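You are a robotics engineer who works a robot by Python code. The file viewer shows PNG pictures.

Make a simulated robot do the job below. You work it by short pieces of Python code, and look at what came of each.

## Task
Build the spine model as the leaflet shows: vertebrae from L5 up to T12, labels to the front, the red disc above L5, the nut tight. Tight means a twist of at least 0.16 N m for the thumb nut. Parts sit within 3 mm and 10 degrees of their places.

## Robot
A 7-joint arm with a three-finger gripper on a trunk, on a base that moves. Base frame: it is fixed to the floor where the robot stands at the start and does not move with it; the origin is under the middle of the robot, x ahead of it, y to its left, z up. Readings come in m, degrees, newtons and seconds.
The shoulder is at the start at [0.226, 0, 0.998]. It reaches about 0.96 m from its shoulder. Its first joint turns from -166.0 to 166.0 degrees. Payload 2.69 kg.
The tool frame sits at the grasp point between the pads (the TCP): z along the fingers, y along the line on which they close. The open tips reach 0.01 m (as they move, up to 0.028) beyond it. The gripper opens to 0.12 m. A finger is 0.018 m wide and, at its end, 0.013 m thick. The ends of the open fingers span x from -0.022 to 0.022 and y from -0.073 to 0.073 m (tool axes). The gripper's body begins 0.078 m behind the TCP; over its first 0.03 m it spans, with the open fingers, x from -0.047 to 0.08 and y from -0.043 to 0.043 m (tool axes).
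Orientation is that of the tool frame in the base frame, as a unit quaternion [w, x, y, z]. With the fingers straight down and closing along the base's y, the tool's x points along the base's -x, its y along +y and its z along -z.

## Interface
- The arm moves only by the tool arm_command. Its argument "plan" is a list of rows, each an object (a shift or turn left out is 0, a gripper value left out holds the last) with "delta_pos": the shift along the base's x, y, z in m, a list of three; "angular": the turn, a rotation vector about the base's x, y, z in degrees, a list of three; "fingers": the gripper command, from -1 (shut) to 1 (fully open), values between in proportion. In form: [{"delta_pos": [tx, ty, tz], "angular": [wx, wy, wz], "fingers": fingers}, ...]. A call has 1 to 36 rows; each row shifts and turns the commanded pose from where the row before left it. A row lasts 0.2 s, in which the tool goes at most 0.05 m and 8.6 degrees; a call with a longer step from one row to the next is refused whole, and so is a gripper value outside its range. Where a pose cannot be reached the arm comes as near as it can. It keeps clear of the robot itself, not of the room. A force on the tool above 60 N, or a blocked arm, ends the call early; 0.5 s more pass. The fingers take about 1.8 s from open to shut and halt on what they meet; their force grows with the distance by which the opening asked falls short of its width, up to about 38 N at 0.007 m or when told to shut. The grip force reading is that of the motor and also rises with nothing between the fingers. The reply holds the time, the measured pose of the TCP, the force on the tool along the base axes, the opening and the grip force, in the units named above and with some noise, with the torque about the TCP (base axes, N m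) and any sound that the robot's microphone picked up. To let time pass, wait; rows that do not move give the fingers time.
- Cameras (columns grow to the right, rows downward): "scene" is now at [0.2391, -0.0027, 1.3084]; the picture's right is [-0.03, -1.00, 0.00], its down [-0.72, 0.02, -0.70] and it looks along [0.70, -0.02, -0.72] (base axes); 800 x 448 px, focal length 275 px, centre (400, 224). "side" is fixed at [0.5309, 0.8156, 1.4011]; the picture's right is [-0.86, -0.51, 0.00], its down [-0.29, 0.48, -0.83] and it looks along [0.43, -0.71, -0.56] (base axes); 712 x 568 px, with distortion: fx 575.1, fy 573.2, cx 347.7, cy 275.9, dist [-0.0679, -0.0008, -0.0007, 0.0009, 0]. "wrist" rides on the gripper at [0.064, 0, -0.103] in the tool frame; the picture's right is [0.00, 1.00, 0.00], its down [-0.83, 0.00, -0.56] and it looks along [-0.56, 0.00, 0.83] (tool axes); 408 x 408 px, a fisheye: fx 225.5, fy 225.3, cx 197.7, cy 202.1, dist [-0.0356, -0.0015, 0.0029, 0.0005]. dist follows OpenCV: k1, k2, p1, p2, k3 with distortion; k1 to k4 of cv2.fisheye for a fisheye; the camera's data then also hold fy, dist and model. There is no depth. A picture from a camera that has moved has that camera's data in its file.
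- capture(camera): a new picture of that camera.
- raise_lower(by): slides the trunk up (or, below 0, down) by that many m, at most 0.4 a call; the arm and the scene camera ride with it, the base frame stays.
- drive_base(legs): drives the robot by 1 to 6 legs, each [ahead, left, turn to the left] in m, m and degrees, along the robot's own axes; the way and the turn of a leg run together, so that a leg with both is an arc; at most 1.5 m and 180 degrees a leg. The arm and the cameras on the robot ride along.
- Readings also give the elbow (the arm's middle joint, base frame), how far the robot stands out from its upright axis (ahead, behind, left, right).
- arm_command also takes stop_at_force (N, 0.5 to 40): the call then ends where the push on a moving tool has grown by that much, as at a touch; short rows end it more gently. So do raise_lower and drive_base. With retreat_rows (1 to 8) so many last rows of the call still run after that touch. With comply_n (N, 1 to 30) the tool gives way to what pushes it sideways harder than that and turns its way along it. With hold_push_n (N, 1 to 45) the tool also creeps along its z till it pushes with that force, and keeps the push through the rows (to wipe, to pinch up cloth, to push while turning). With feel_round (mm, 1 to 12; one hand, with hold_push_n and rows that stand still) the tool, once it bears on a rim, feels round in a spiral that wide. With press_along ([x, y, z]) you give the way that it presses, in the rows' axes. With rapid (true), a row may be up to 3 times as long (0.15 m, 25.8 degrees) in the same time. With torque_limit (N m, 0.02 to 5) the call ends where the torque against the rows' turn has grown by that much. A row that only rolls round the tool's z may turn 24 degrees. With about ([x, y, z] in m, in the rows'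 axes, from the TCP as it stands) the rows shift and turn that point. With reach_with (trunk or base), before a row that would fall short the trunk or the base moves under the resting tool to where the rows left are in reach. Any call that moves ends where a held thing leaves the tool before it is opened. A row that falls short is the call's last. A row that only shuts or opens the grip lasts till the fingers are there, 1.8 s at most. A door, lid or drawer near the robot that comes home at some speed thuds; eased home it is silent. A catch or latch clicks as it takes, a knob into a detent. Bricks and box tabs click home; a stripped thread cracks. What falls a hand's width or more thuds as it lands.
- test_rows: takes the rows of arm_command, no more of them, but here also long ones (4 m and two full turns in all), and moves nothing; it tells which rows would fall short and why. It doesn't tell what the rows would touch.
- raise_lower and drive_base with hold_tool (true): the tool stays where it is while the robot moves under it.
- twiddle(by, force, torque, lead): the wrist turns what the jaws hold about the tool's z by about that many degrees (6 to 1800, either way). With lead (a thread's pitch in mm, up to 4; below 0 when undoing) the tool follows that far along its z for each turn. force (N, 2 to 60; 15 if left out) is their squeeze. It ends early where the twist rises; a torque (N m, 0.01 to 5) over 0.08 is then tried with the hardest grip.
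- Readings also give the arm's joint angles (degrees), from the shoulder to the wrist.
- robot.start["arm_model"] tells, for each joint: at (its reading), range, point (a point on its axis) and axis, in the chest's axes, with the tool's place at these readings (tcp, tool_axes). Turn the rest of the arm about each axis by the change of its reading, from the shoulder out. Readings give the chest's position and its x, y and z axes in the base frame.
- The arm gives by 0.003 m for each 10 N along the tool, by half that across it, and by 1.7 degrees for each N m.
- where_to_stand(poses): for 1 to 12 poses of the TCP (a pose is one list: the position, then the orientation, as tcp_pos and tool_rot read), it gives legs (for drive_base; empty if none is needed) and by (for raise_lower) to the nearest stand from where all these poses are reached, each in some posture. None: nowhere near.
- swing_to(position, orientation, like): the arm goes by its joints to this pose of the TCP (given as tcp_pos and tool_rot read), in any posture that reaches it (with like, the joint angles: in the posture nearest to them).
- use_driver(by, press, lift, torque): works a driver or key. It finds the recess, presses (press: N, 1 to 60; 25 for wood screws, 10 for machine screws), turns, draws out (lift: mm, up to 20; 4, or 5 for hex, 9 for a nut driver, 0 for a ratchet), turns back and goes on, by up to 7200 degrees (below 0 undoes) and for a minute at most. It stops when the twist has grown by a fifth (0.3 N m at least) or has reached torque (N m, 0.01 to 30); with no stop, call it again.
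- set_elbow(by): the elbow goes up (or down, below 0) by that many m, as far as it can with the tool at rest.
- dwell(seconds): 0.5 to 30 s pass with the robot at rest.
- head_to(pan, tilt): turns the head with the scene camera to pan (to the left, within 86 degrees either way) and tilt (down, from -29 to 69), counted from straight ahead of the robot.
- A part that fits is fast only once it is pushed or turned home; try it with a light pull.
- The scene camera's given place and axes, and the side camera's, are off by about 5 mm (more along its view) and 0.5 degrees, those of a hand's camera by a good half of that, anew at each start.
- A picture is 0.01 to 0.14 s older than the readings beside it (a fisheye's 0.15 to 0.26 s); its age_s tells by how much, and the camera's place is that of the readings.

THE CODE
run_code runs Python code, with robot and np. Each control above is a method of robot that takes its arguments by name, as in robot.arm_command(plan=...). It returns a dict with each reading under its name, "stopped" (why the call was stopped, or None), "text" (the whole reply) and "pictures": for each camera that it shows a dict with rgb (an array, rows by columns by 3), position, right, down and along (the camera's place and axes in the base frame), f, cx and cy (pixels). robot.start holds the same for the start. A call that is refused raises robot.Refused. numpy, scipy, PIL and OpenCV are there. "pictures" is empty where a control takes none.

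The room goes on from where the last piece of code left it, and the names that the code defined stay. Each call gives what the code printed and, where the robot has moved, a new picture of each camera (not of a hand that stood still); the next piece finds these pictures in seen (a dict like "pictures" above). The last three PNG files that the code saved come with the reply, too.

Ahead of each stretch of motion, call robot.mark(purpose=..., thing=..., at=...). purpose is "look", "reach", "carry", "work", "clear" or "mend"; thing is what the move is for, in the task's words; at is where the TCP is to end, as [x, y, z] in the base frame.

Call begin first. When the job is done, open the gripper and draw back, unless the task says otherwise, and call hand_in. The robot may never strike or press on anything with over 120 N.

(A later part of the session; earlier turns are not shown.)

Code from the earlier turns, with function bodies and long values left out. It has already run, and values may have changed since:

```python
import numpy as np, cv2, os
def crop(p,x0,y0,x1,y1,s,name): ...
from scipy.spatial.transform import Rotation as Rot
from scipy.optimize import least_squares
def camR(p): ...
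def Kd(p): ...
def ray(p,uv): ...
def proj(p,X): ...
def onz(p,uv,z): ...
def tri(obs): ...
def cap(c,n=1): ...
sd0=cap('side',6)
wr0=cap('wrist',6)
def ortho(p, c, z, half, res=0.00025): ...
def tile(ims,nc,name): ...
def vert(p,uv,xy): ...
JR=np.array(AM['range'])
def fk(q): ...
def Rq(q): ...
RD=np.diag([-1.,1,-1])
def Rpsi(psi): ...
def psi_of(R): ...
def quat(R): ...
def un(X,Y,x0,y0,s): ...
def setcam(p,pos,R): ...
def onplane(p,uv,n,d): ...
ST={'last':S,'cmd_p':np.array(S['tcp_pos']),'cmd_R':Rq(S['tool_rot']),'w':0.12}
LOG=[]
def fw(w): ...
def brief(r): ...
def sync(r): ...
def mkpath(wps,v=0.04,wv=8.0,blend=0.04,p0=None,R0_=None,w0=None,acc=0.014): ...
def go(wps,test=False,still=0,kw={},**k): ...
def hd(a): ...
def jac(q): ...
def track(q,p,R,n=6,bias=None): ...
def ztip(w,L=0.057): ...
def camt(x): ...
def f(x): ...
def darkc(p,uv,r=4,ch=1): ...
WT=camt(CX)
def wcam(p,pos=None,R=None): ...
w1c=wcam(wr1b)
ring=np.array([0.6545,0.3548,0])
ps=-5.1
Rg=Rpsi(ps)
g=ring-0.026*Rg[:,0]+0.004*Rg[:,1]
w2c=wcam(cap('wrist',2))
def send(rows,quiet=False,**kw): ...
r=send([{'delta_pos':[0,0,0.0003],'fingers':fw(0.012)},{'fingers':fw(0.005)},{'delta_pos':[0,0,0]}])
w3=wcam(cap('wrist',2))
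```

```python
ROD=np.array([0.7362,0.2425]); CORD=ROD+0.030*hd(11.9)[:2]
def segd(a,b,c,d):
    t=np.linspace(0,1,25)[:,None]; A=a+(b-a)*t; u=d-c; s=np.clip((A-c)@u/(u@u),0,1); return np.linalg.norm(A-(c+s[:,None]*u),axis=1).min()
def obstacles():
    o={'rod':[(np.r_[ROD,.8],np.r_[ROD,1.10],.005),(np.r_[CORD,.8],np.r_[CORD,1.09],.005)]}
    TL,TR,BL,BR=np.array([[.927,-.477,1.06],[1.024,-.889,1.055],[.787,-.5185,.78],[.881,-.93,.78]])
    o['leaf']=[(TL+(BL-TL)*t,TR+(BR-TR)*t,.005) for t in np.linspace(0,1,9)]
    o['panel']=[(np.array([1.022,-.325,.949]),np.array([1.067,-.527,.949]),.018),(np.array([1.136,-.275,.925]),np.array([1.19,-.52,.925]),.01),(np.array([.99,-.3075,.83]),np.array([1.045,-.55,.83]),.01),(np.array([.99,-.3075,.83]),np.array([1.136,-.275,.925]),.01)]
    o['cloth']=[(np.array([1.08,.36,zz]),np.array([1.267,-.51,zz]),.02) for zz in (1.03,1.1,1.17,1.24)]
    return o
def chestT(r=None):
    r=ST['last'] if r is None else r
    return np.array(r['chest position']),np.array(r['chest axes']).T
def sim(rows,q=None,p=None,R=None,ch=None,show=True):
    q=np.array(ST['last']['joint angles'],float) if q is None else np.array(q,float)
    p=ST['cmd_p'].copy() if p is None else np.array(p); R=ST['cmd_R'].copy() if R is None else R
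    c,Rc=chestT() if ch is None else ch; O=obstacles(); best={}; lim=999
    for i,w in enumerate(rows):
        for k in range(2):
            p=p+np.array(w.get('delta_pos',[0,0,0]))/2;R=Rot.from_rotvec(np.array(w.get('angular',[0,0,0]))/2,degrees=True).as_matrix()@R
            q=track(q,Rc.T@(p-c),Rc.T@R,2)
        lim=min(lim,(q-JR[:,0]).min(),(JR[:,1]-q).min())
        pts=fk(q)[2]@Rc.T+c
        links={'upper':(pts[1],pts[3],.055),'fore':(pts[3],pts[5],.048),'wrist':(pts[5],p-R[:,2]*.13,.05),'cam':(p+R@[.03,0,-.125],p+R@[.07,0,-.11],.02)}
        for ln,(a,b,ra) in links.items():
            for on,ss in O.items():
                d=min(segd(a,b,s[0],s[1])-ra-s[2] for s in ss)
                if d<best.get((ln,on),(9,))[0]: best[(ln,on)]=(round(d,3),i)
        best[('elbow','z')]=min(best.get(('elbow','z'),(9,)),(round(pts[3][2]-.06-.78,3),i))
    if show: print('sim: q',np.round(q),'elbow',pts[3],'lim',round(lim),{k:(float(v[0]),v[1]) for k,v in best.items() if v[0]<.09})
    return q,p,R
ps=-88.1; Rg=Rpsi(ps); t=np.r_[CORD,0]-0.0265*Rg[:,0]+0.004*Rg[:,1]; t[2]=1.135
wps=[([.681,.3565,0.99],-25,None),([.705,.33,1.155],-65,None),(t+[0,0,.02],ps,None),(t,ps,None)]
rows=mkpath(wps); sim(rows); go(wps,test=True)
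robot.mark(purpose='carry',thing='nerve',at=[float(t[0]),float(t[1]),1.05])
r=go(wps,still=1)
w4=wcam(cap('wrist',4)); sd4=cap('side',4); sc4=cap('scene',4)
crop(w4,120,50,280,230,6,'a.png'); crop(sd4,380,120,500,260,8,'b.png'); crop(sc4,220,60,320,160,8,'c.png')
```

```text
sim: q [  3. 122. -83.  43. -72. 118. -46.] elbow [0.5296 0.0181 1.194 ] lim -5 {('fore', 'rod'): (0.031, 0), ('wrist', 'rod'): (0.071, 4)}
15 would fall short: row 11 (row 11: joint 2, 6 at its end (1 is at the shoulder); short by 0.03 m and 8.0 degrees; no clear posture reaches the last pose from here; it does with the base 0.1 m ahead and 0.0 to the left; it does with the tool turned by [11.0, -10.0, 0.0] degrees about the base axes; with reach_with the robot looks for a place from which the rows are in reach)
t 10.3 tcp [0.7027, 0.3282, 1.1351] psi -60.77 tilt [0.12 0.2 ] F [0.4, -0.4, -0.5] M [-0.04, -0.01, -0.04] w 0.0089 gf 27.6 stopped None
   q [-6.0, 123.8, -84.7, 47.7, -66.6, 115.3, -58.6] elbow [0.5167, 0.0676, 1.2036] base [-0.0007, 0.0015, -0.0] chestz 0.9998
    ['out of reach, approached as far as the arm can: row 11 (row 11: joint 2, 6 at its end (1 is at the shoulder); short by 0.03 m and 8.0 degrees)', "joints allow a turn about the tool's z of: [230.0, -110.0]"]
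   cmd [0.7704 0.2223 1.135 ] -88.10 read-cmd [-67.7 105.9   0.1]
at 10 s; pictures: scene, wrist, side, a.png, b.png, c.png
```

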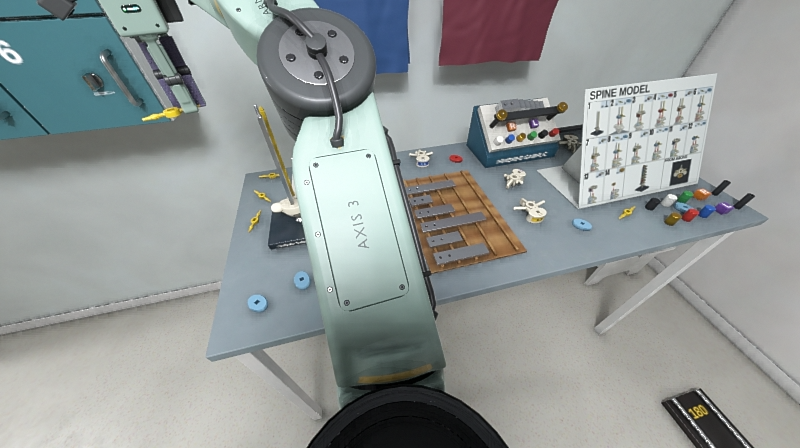

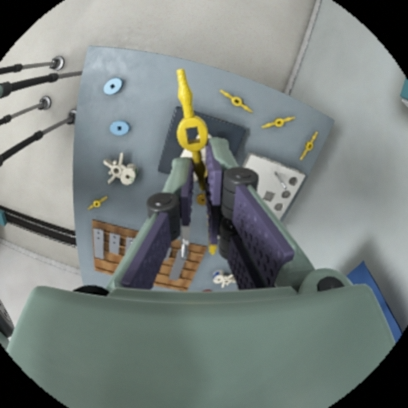

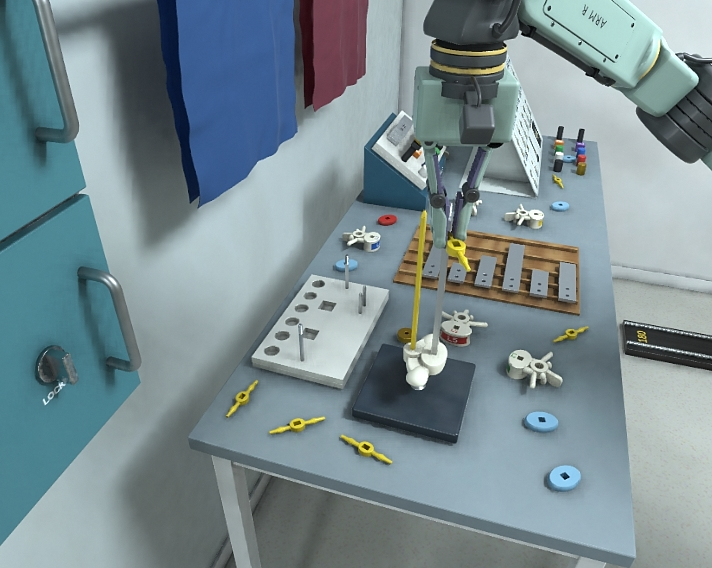

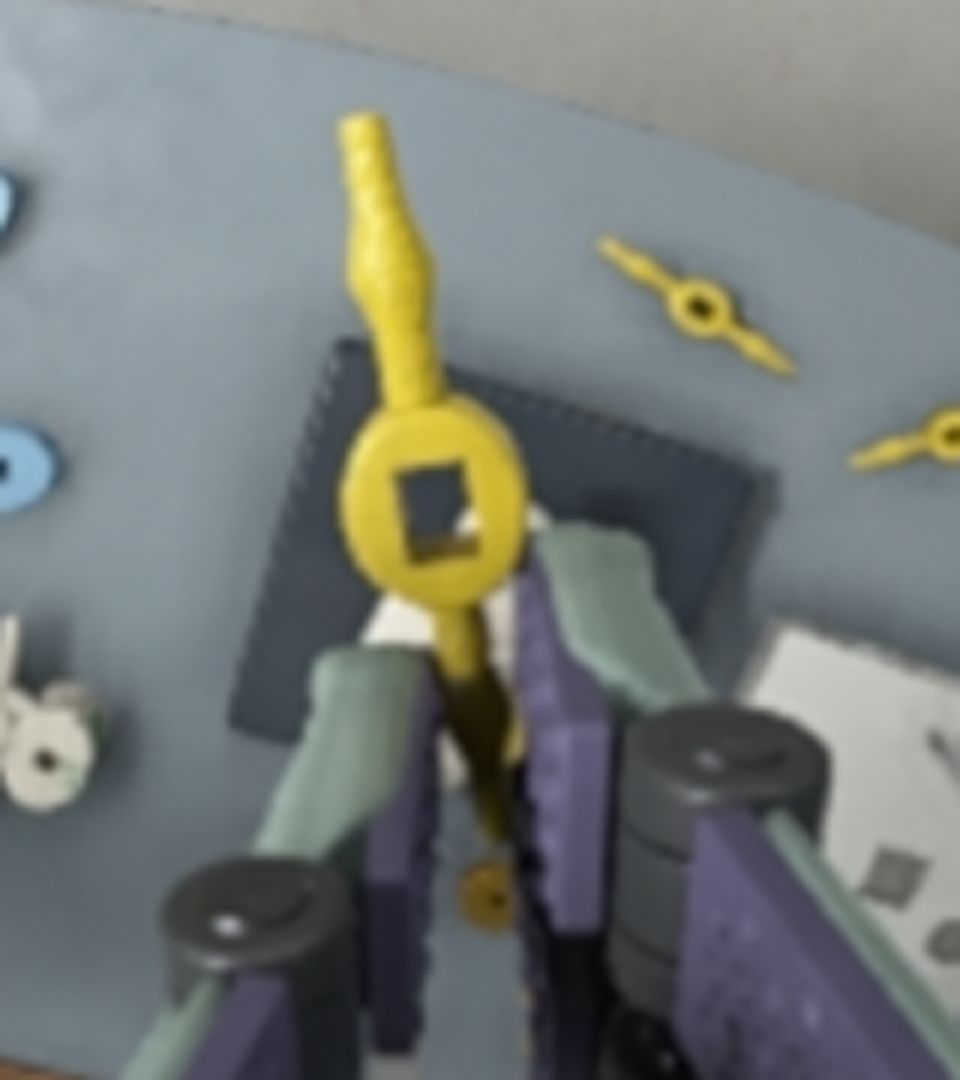

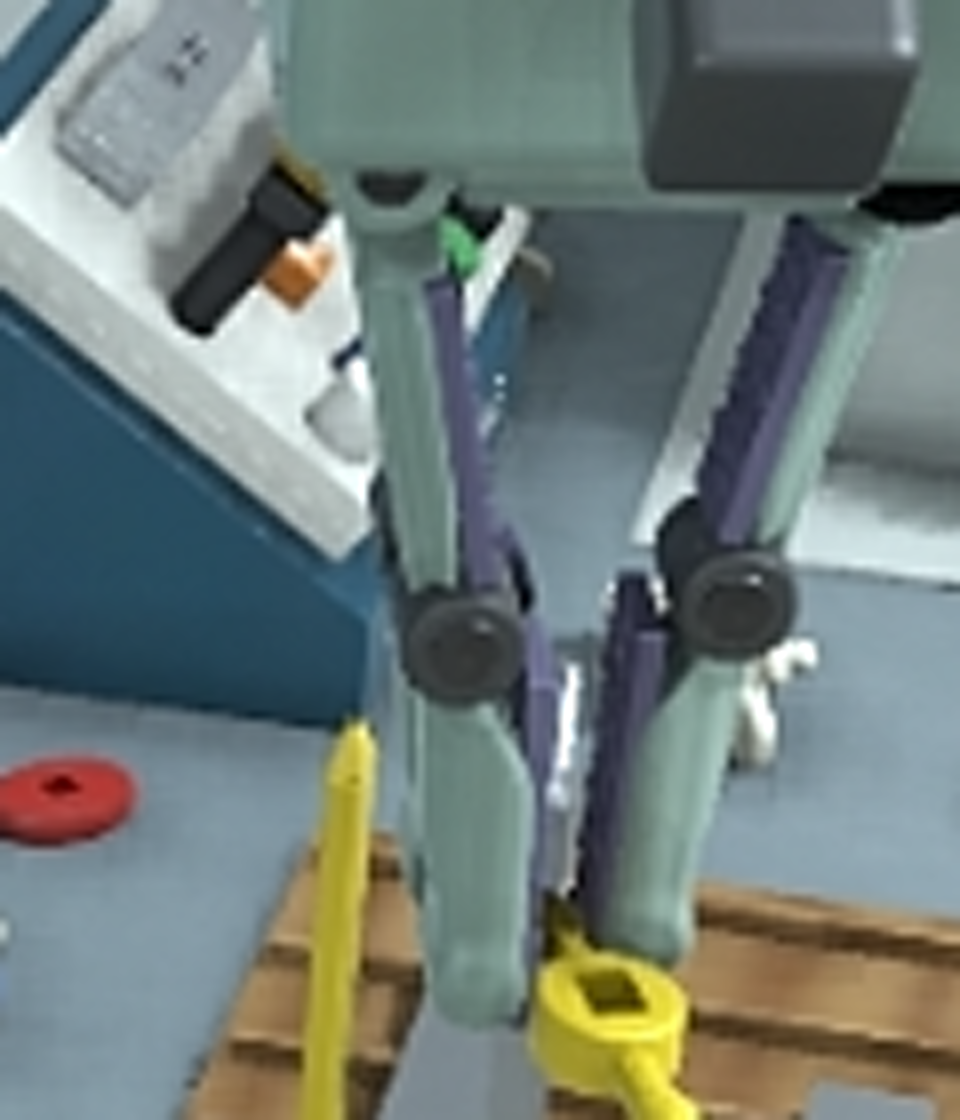

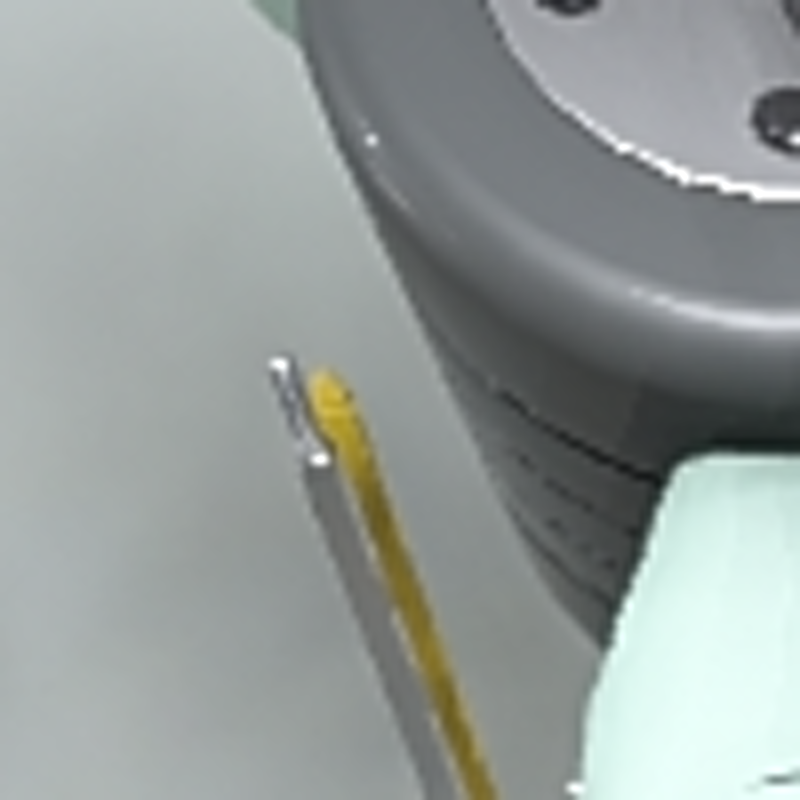

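```python
print(r['stopped'],r['trunk travel left (down, up)'])
sync(r); ST['cmd_R']=Rpsi(psi_of(Rq(r['tool_rot'])))
def family(d,zt,zs=1.036):
    # elbow circle: returns list of (swivel, q2, q6)
    out=[]; l=0.3617; Wc=np.array([d,0,zt+0.2354-zs]); D=np.linalg.norm(Wc)
    if D>2*l-.006: return None
    q=np.array([0,100,-80,80,-80,95,-90.])
    for sw in range(0,131,10):
        u=Wc/D; n=np.cross(u,[0,1,0]); n=n if n[2]>0 else -n; E=Wc/2+np.sqrt(l*l-D*D/4)*(np.cos(np.radians(sw))*n+np.sin(np.radians(sw))*np.array([0,-1,0]))
        def g(x):
            p,R,pts=fk(np.r_[x[:4],0,0,0]); return np.r_[pts[5]-[.1,0,0]-Wc,pts[3]-[.1,0,0]-E]
        s=least_squares(g,q[:4]); q[:4]=s.x; pts=fk(np.r_[s.x,0,0,0])[2]; fa=pts[5]-pts[4]; q6=90+np.degrees(np.arcsin(fa[2]/np.linalg.norm(fa)))
        out.append((sw,round(s.x[1]),round(q6),round(s.x[3])))
    return [o for o in out if o[1]<=123 and o[2]<=114]
for d in (.35,.42,.5,.56,.59):
    for zt in (1.135,1.15): print(d,zt,family(d,zt))
print(tri([(sc4,un(278,357,220,60,8)),(sd0,(450.6,202.3))]),tri([(sc4,un(322,370,220,60,8)),(sd0,(424.3,209.8))]))
```

```text
None [-0.576, 0.037]
0.35 1.135 []
0.35 1.15 []
0.42 1.135 [(80, 121, 109, 95)]
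0.42 1.15 [(80, 122, 110, 93)]
0.5 1.135 [(80, 121, 110, 79)]
0.5 1.15 [(80, 123, 111, 76)]
0.56 1.135 [(80, 121, 111, 62)]
0.56 1.15 [(80, 122, 113, 60)]
0.59 1.135 [(80, 121, 112, 52)]
0.59 1.15 [(80, 122, 114, 48)]
(array([0.7365, 0.2402, 1.1054]), [array([-0.2,  2. ]), array([-0.8, -2.9])]) (array([0.7662, 0.2455, 1.0902]), [array([-0.2,  2. ]), array([-0.8, -2.9])])
at 10 s; pictures: none, as the robot has not moved
```

```python
def go(wps,test=False,still=0,kw={},quiet=False,**k):
    rows=mkpath(wps,**k)+[{'delta_pos':[0,0,0]} for i in range(still)]
    assert len(rows)<=36,len(rows)
    tx=robot.test_rows(plan=rows)['text']
    if test or 'every row is in reach' not in tx: print(len(rows),tx)
    if test: sim(rows); return
    if 'every row is in reach' not in tx: raise RuntimeError('not in reach')
    return send(rows,quiet=quiet,**kw)
robot.mark(purpose='carry',thing='nerve',at=[float(t[0]),float(t[1]),1.135])
z0=r['chest position'][2]
r=robot.raise_lower(by=0.037); brief(r); ST['last']=r; ST['cmd_p']=np.array(r['tcp_pos'])
t[2]=1.135
wps=[(t+[-.005,.01,.012],ps,None),(t,ps,None)]
go(wps,test=True,v=0.03)
```

```text
t 11.4 tcp [0.704, 0.3286, 1.1703] psi -60.67 tilt [0.21 0.14] F [0.0, -0.8, 0.0] M [-0.06, 0.02, 0.0] w 0.0089 gf 27.7 stopped None
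   q [-5.8, 123.6, -84.5, 48.0, -66.8, 115.3, -58.5] elbow [0.5191, 0.0665, 1.2388] base [-0.0007, 0.0015, -0.0] chestz 1.0364
6 every row is in reach
sim: q [  8. 121. -86.  52. -66. 111. -42.] elbow [ 0.5328 -0.0089  1.2259] lim 0 {}
at 11 s; pictures: scene, wrist, side
```

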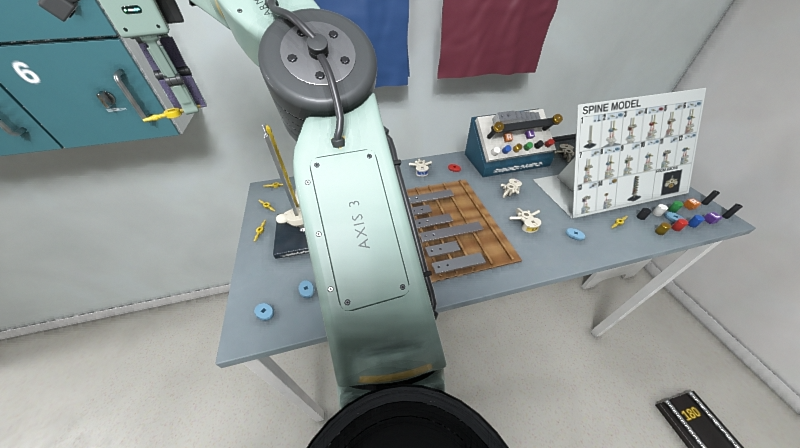

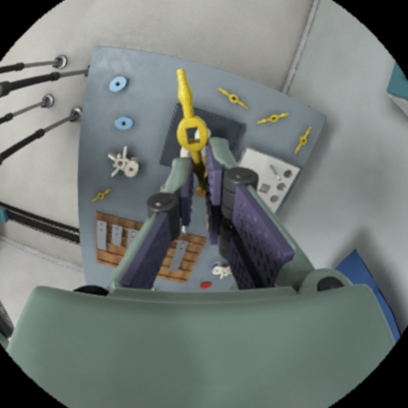

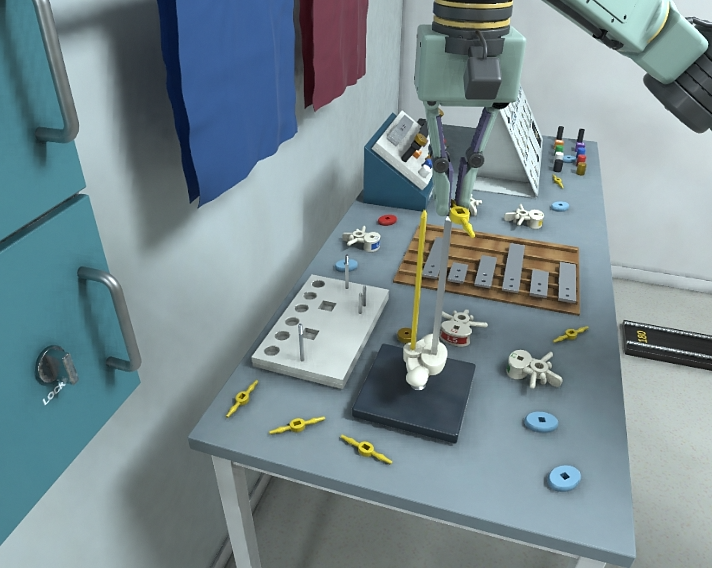

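```python
r=go(wps,v=0.03,still=1)
w4=wcam(cap('wrist',4)); sd4=cap('side',4); sc4=cap('scene',4)
crop(w4,110,50,270,230,6,'a.png'); crop(sd4,380,130,500,260,8,'b.png'); crop(sc4,230,70,330,170,8,'c.png')
```

```text
t 13.1 tcp [0.7695, 0.2217, 1.1365] psi -87.89 tilt [0.32 0.17] F [0.8, 0.4, 0.7] M [-0.03, -0.02, -0.02] w 0.0089 gf 26.9 stopped None
   q [8.8, 121.4, -85.4, 53.2, -66.3, 111.3, -41.9] elbow [0.5326, -0.0104, 1.2238] base [-0.0007, 0.0015, -0.0] chestz 1.0365
    ["joints allow a turn about the tool's z of: [210.0, -130.0]"]
   cmd [0.7704 0.2223 1.135 ] -88.10 read-cmd [-0.9 -0.6  1.5]
at 13 s; pictures: scene, wrist, side, a.png, b.png, c.png
```

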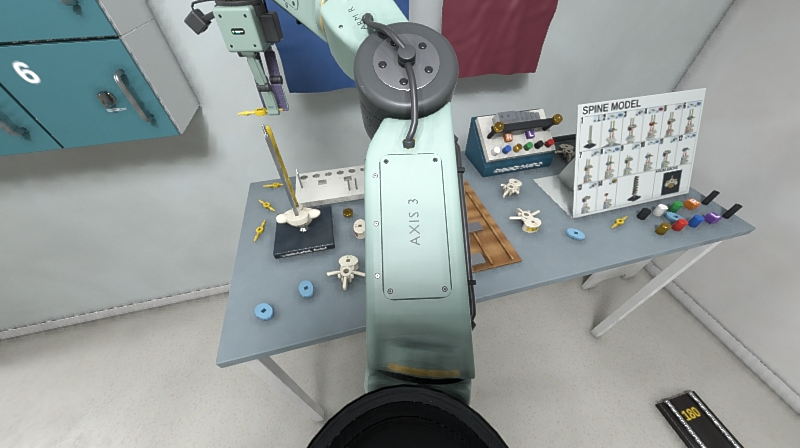

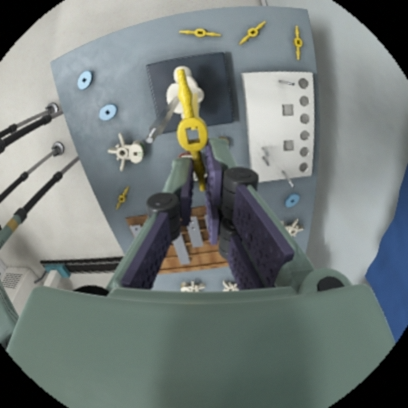

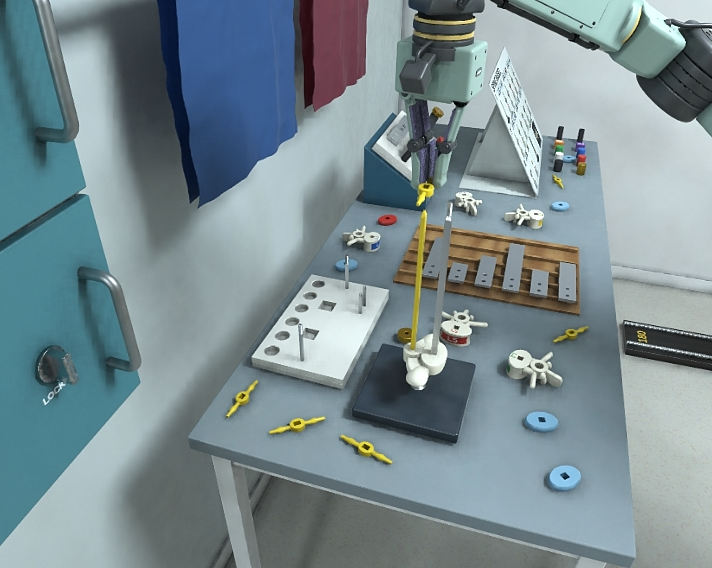

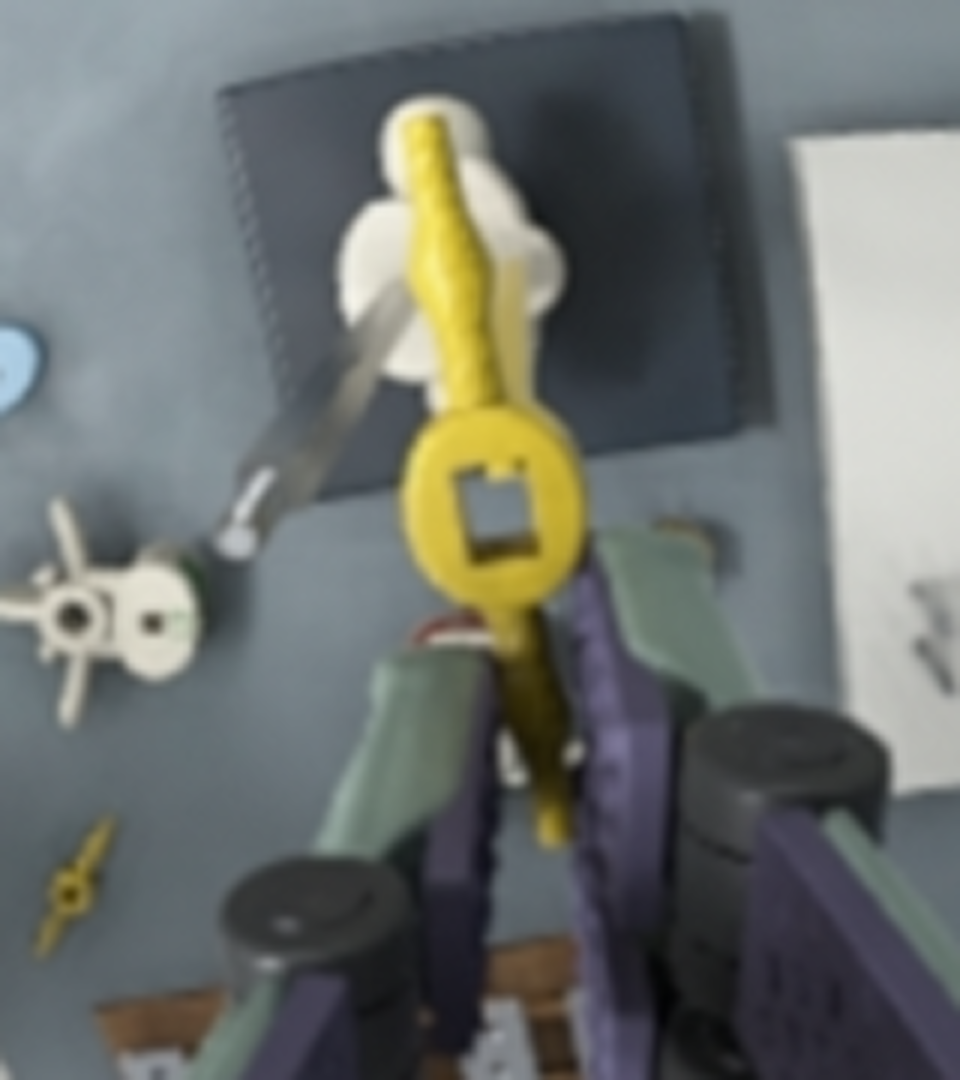

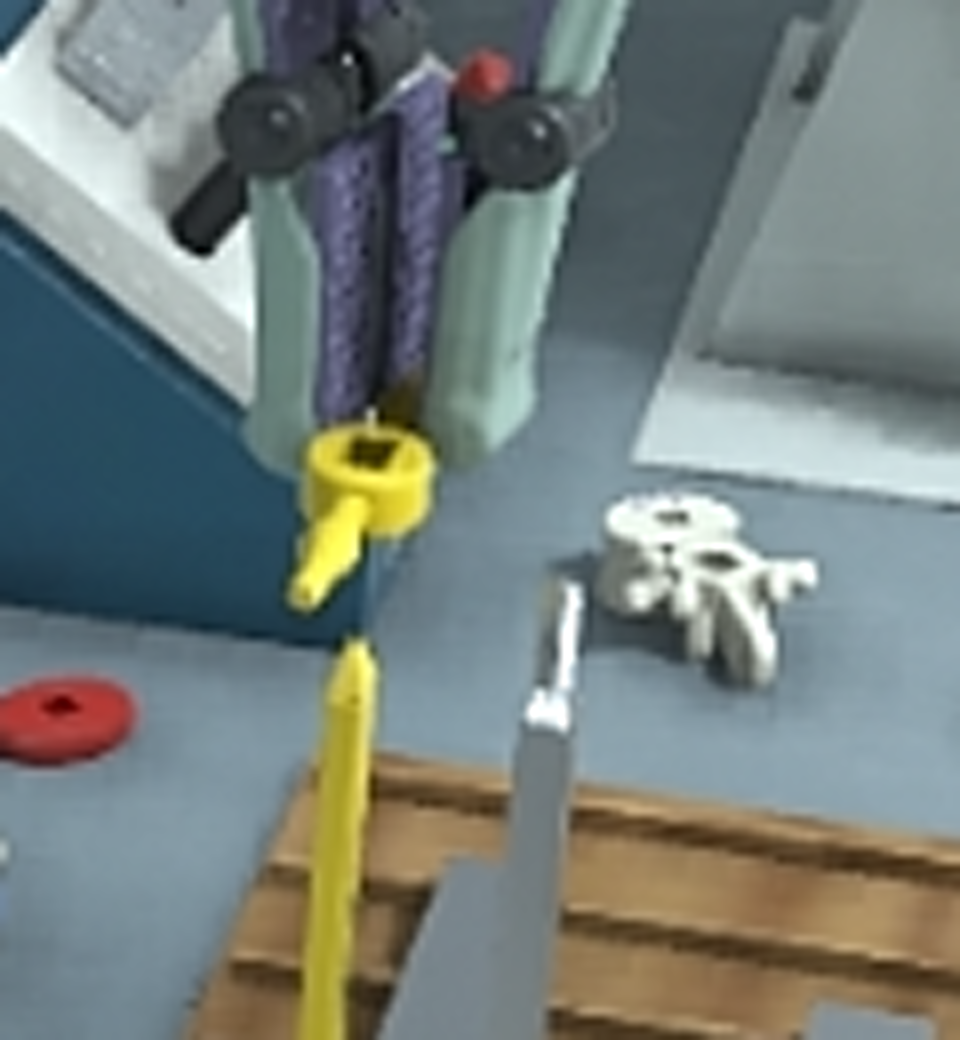

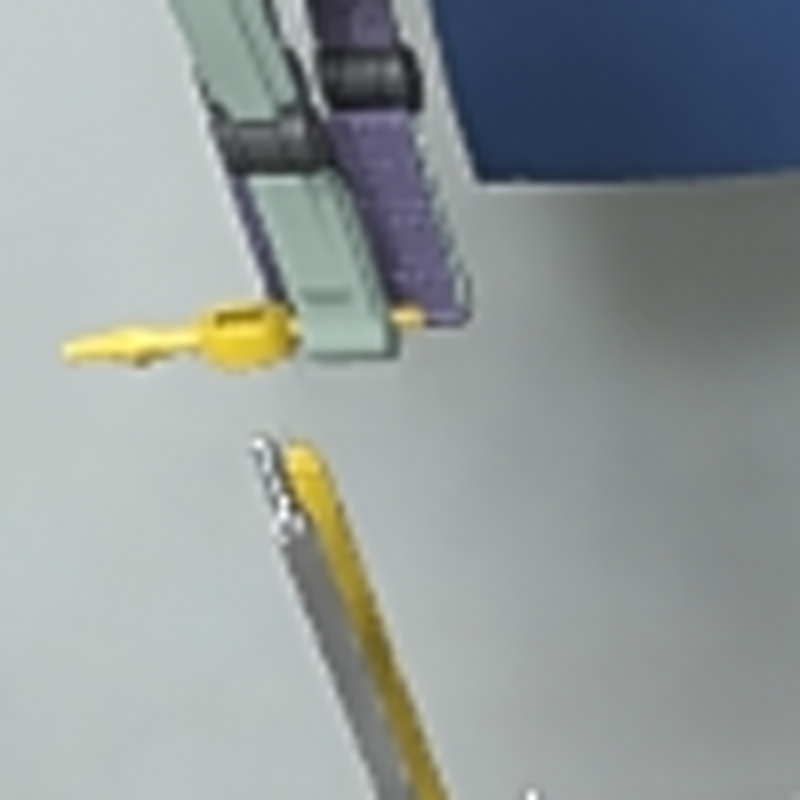

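```python
zt=0.0188
cs=np.array([onz(WT,un(*uv,110,50,6),zt) for uv in [(452,466),(526,456),(542,555),(470,568)]])
hc=cs.mean(0); ax=(cs[0]+cs[1]-cs[2]-cs[3])/2; ay=(cs[1]+cs[2]-cs[0]-cs[3])/2
print('hole tool',hc,np.linalg.norm(ax),np.linalg.norm(ay),np.degrees(np.arctan2(ax[1],ax[0])),np.degrees(np.arctan2(ay[1],ay[0]))-90)
tip=onz(WT,un(423,116,110,50,6),zt+.004); print(tip,np.degrees(np.arctan2(*(tip-hc)[1::-1])))
H=ST['cmd_p']+ST['cmd_R']@hc; print('hole world',H)
osd=un(373,452,380,130,8)-proj(sd4,H); osc=un(243,317,230,70,8)-proj(sc4,H); print(osd,osc)
for nm,a,b,c in [('cord',(503,472),(358,644),(297,447)),('stud',(235,540),(566,582),(261,441))]:
    ob=[(w4,un(*a,110,50,6)),(sd4,un(*b,380,130,8)-osd),(sc4,un(*c,230,70,8)-osc)]
    print(nm,*tri(ob),tri(ob[1:])[0],tri(ob[:2])[0])
for uv in [(220,95),(682,17),(737,430)]: print(onz(w4,un(*uv,110,50,6),0.796))
print(w4['given'][0],w4['position'],Rot.from_matrix(w4['given'][1]@camR(w4).T).as_rotvec(degrees=True),Rot.from_matrix(w1c['given'][1]@camR(w1c).T).as_rotvec(degrees=True))
crop(w4,135,95,215,160,14,'a.png')
```

```text
hole tool [ 0.0259 -0.0041  0.0188] 0.010315321631285242 0.007035547050519071 -8.489872850569537 -9.244221316345758
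[ 0.0644 -0.0107  0.0228] -9.731681095934574
hole world [0.7655 0.2481 1.1162]
[ 1.441  -1.8082] [-0.3526 -4.5921]
cord [0.7657 0.2451 1.0837] [array([ 0.2, -2.4]), array([ 0.8, -0.1]), array([ 0.7, -0.3])] [0.7659 0.2465 1.0836] [0.7664 0.2435 1.0828]
stud [0.7366 0.2402 1.0995] [array([ 0.3, -1. ]), array([ 0.4, -0.1]), array([ 0.2, -0.1])] [0.7368 0.2408 1.0993] [0.7367 0.2398 1.0993]
[0.6684 0.2978 0.796 ]
[0.8135 0.3256 0.796 ]
[0.8399 0.1846 0.796 ]
[0.7664 0.2856 1.2394] [0.7674 0.2856 1.2406] [ 0.2014 -0.2526  0.6795] [-0.0106  0.2551  0.2574]
at 13 s; pictures: a.png
```

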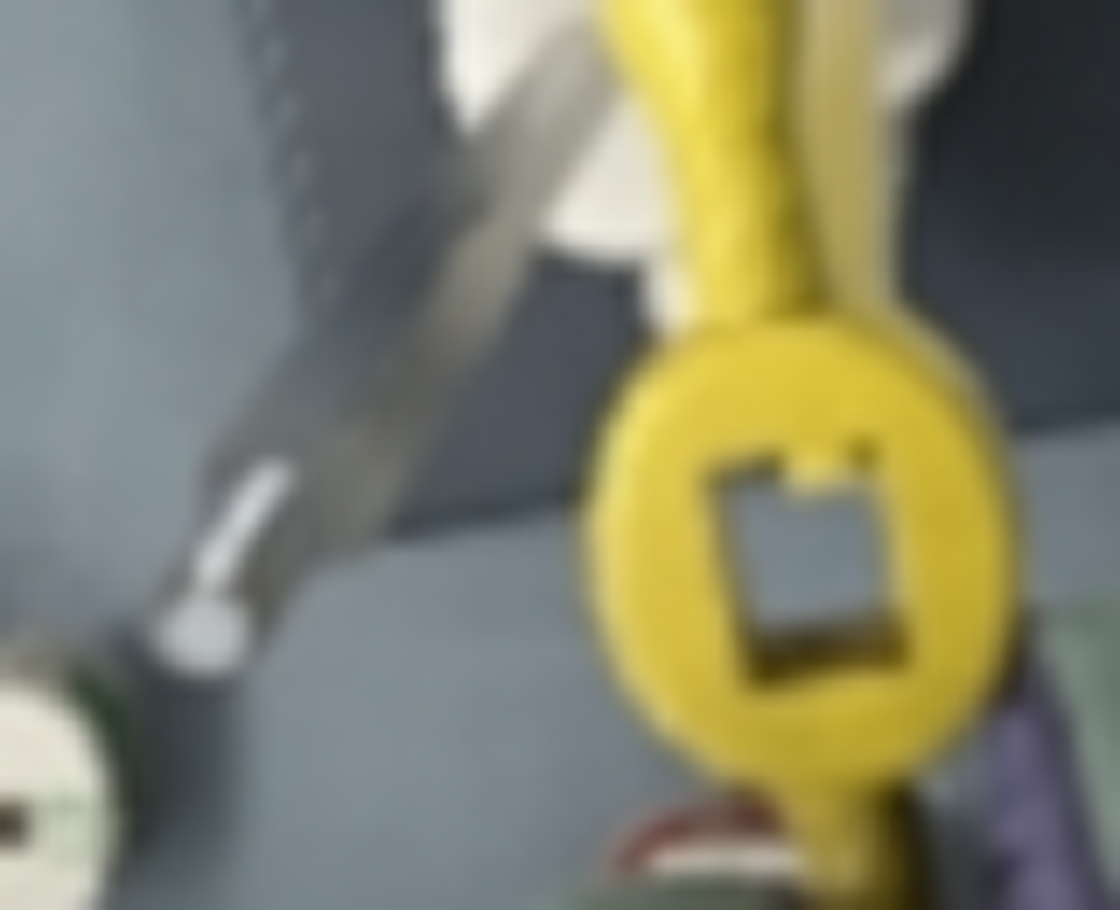

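```python
RG_T=RD.T@camR(wr0)   # given wrist-camera axes in the tool frame
def trueR(p):
    G=p['given'][1] if 'given' in p else camR(p); return G@RG_T.T
print('R err',Rot.from_matrix(trueR(w1c)@w1c['tR'].T).as_rotvec(degrees=True),Rot.from_matrix(trueR(w3)@w3['tR'].T).as_rotvec(degrees=True),Rot.from_matrix(trueR(w4)@w4['tR'].T).as_rotvec(degrees=True))
ST['cmd_R']=trueR(w4)
ROD=np.array([0.7366,0.2402]); CORD=np.array([0.7659,0.2463]); ZS=1.0995
p=ST['cmd_p']+np.array([0.0004,-0.0018,0])
robot.mark(purpose='carry',thing='nerve',at=[float(p[0]),float(p[1]),1.028])
r=go([([p[0],p[1],1.120],-88.2,None),([p[0],p[1],1.092],-88.2,None)],v=0.005,blend=.003,still=2,kw=dict(stop_at_force=3))
w5=wcam(cap('wrist',3)); sd5=cap('side',3)
crop(w5,135,95,215,160,12,'a.png'); crop(sd5,380,160,500,290,7,'b.png')
```

```text
R err [-0.0011  0.0629  0.0147] [ 0.1111 -0.0672  0.067 ] [ 0.0095 -0.2532  0.4363]
t 15.5 tcp [0.7701, 0.2201, 1.0945] psi -88.38 tilt [ 0.41 -0.08] F [1.1, -2.5, 0.9] M [-0.02, -0.01, -0.01] w 0.0089 gf 27.4 stopped None
   q [12.5, 118.5, -85.3, 61.4, -66.6, 106.7, -38.1] elbow [0.5434, -0.0351, 1.2085] base [-0.0007, 0.0015, -0.0] chestz 1.0365
    ['mean force: [0.19, -2.5, 0.33]', "joints allow a turn about the tool's z of: [210.0, -130.0]"]
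   cmd [0.7708 0.2205 1.092 ] -88.20 read-cmd [-0.7 -0.4  2.5]
at 16 s; pictures: scene, wrist, side, a.png, b.png
```

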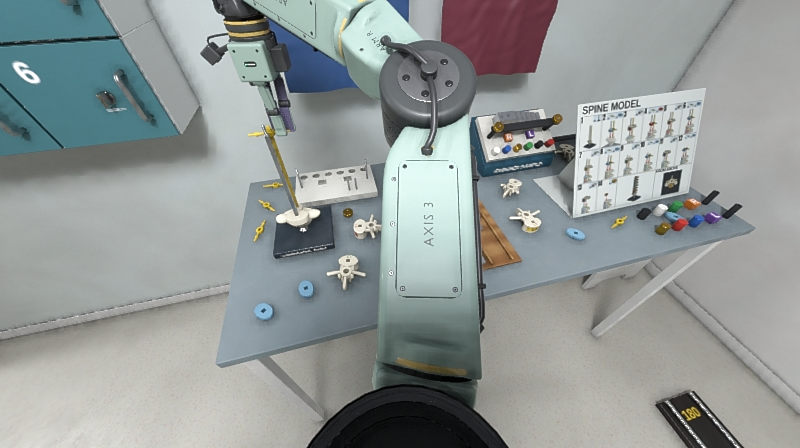

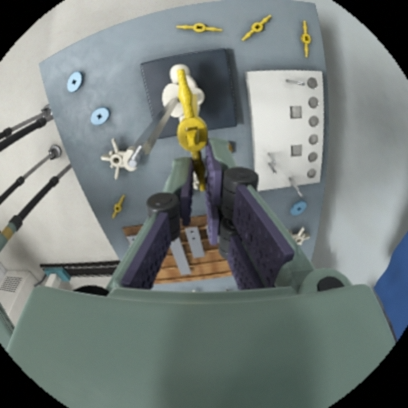

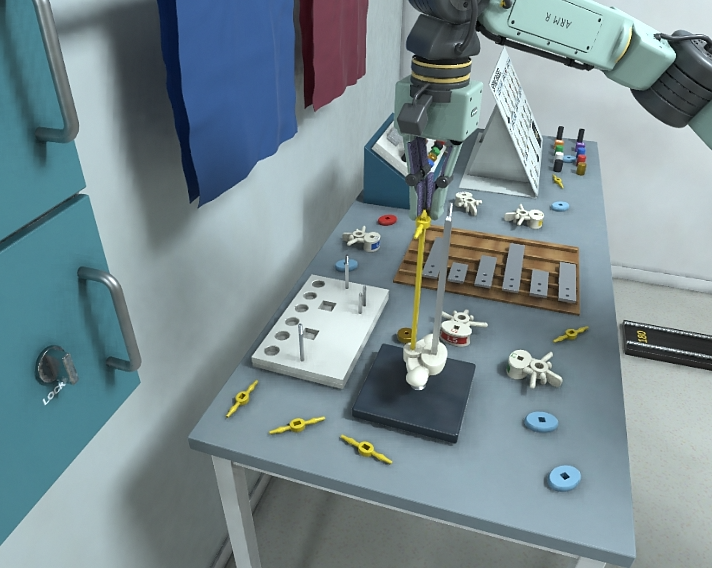

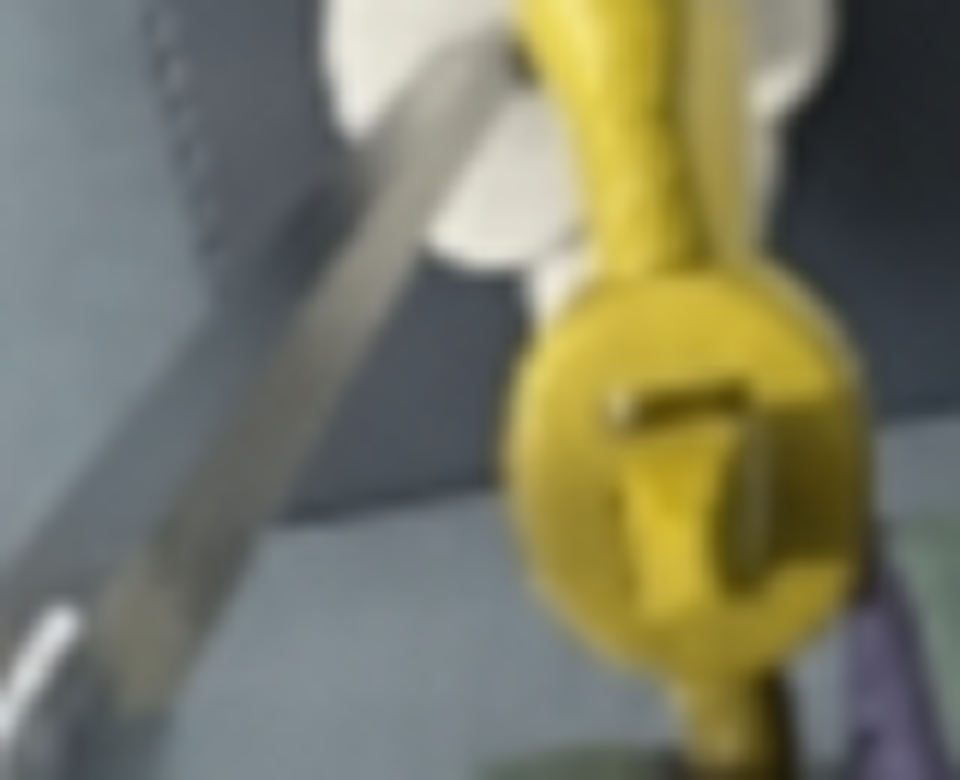

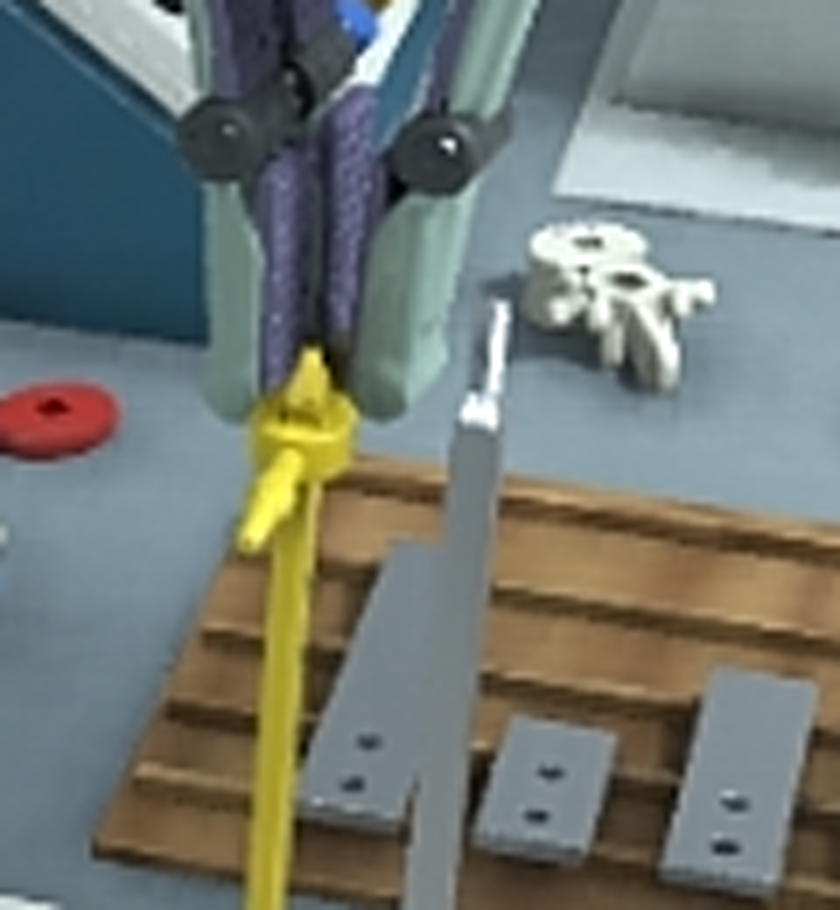

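```python
print('R err',Rot.from_matrix(trueR(w5)@w5['tR'].T).as_rotvec(degrees=True))
print('stud by wrist',onz(w5,darkc({'rgbf':255-w5['rgbf']},(132,163),4),ZS))
p=ST['cmd_p']+np.array([0,-0.001,0])
r=go([([p[0],p[1],1.088],-88.2,None),([p[0],p[1],1.030],-88.2,None)],v=0.005,blend=.002,still=2,kw=dict(stop_at_force=4))
w5=wcam(cap('wrist',2)); sd5=cap('side',2); sc5=cap('scene',2)
crop(sd5,380,160,500,290,7,'b.png'); crop(sc5,220,80,330,190,8,'c.png')
```

```text
R err [-0.0144 -0.3692 -0.148 ]
stud by wrist [0.7363 0.2389 1.0995]
t 18.7 tcp [0.7699, 0.2197, 1.0311] psi -88.38 tilt [0.32 0.  ] F [-0.8, 0.1, 0.5] M [-0.02, 0.01, -0.03] w 0.0089 gf 28.0 stopped None
   q [16.2, 114.0, -86.6, 70.4, -68.3, 100.6, -34.7] elbow [0.5503, -0.0595, 1.1851] base [-0.0007, 0.0015, -0.0] chestz 1.0365
    ['mean force: [-0.03, 0.05, 0.05]', "joints allow a turn about the tool's z of: [210.0, -140.0]"]
   cmd [0.7708 0.2195 1.03  ] -88.20 read-cmd [-0.9  0.2  1.1]
at 19 s; pictures: scene, wrist, side, b.png, c.png
```

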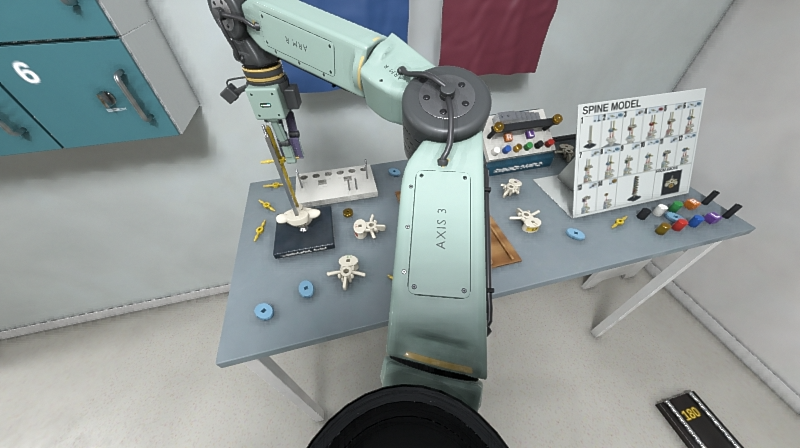

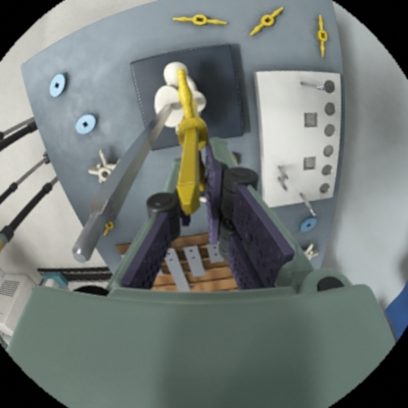

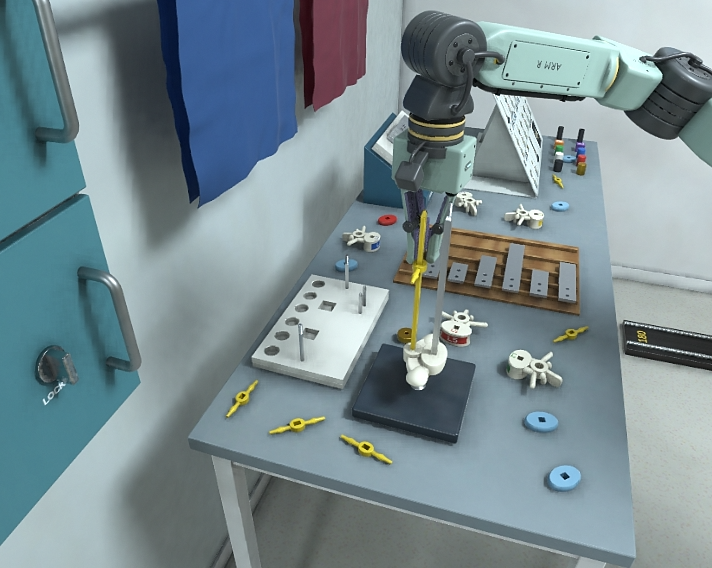

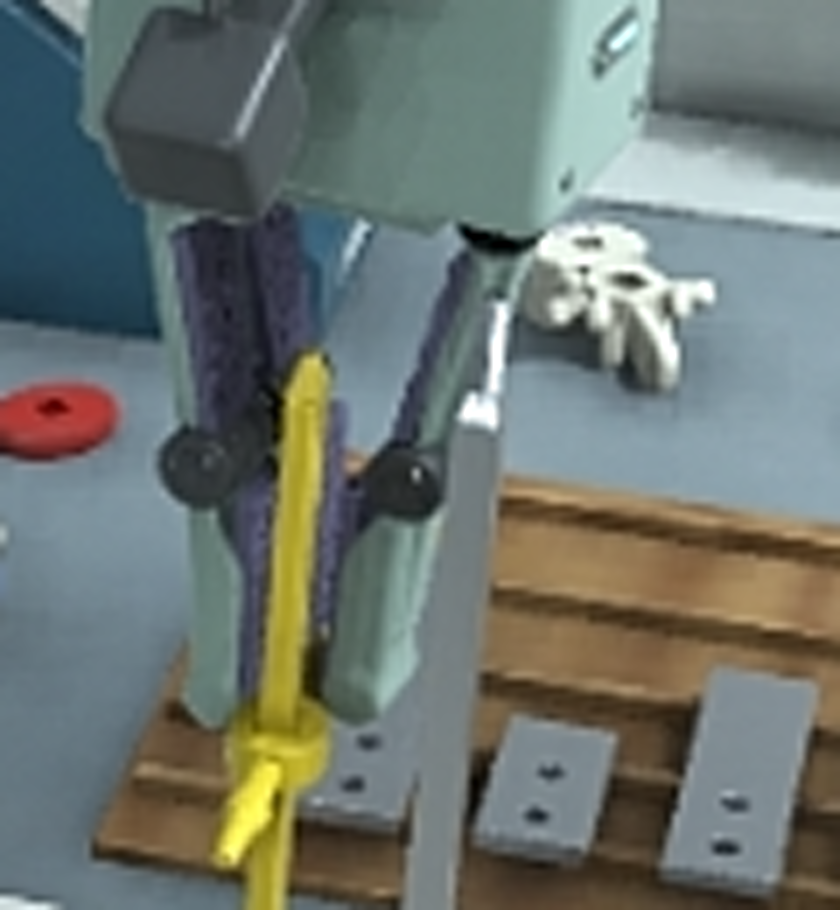

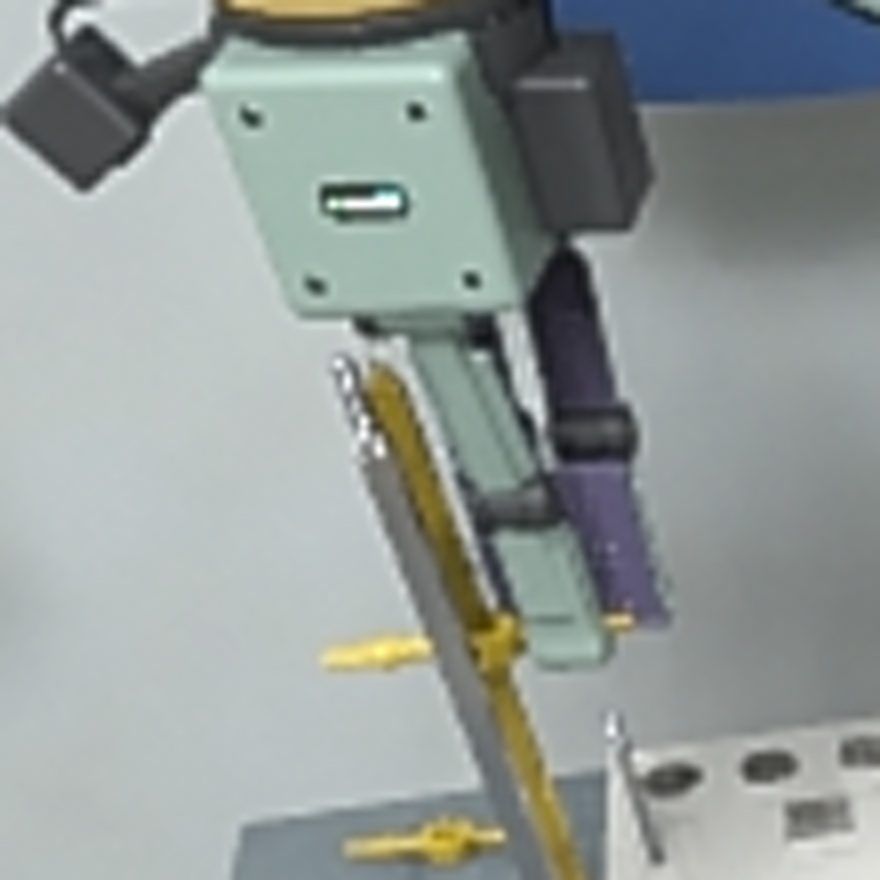

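```python
print('stud by wrist',onz(w5,(83,253),ZS))
CORD=np.array([0.7659,0.2452]); ROD=np.array([0.7365,0.2392])
robot.mark(purpose='clear',thing='nerve',at=[0.765,0.185,1.05])
r=send([{'fingers':fw(0.02)},{'delta_pos':[0,0,0]},{'delta_pos':[0,0,0]}])
sd5=cap('side',2); crop(sd5,380,290,480,400,8,'a.png')
d1=np.array([0.528,0.287,0.875])
wps=[([0.768,0.185,1.05],-85,0.025),([0.66,0.185,1.04],-65,0.045),(d1+[.01,-.01,.05],-36,0.06),(d1,-32,0.06)]
go(wps,test=True,blend=.03)
```

```text
stud by wrist [0.7388 0.2414 1.0995]
t 19.9 tcp [0.7699, 0.2197, 1.0311] psi -88.30 tilt [-0.08  0.08] F [1.0, 0.3, 0.0] M [0.02, -0.01, -0.01] w 0.0198 gf 0.1 stopped None
   q [15.9, 113.9, -86.6, 69.8, -68.1, 101.0, -35.0] elbow [0.5501, -0.0583, 1.1841] base [-0.0007, 0.0015, -0.0] chestz 1.0365
    ['mean force: [0.39, -0.11, -0.16]', "joints allow a turn about the tool's z of: [210.0, -140.0]", 'heard: thud']
   cmd [0.7708 0.2195 1.03  ] -88.20 read-cmd [-0.9  0.2  1.1]
12 every row is in reach
sim: q [ 18. 104. -87. 119. -76.  86. -46.] elbow [ 0.5671 -0.0721  1.1284] lim 9 {('wrist', 'rod'): (0.026, 0), ('cam', 'rod'): (0.037, 1)}
at 20 s; pictures: scene, wrist, side, a.png
```

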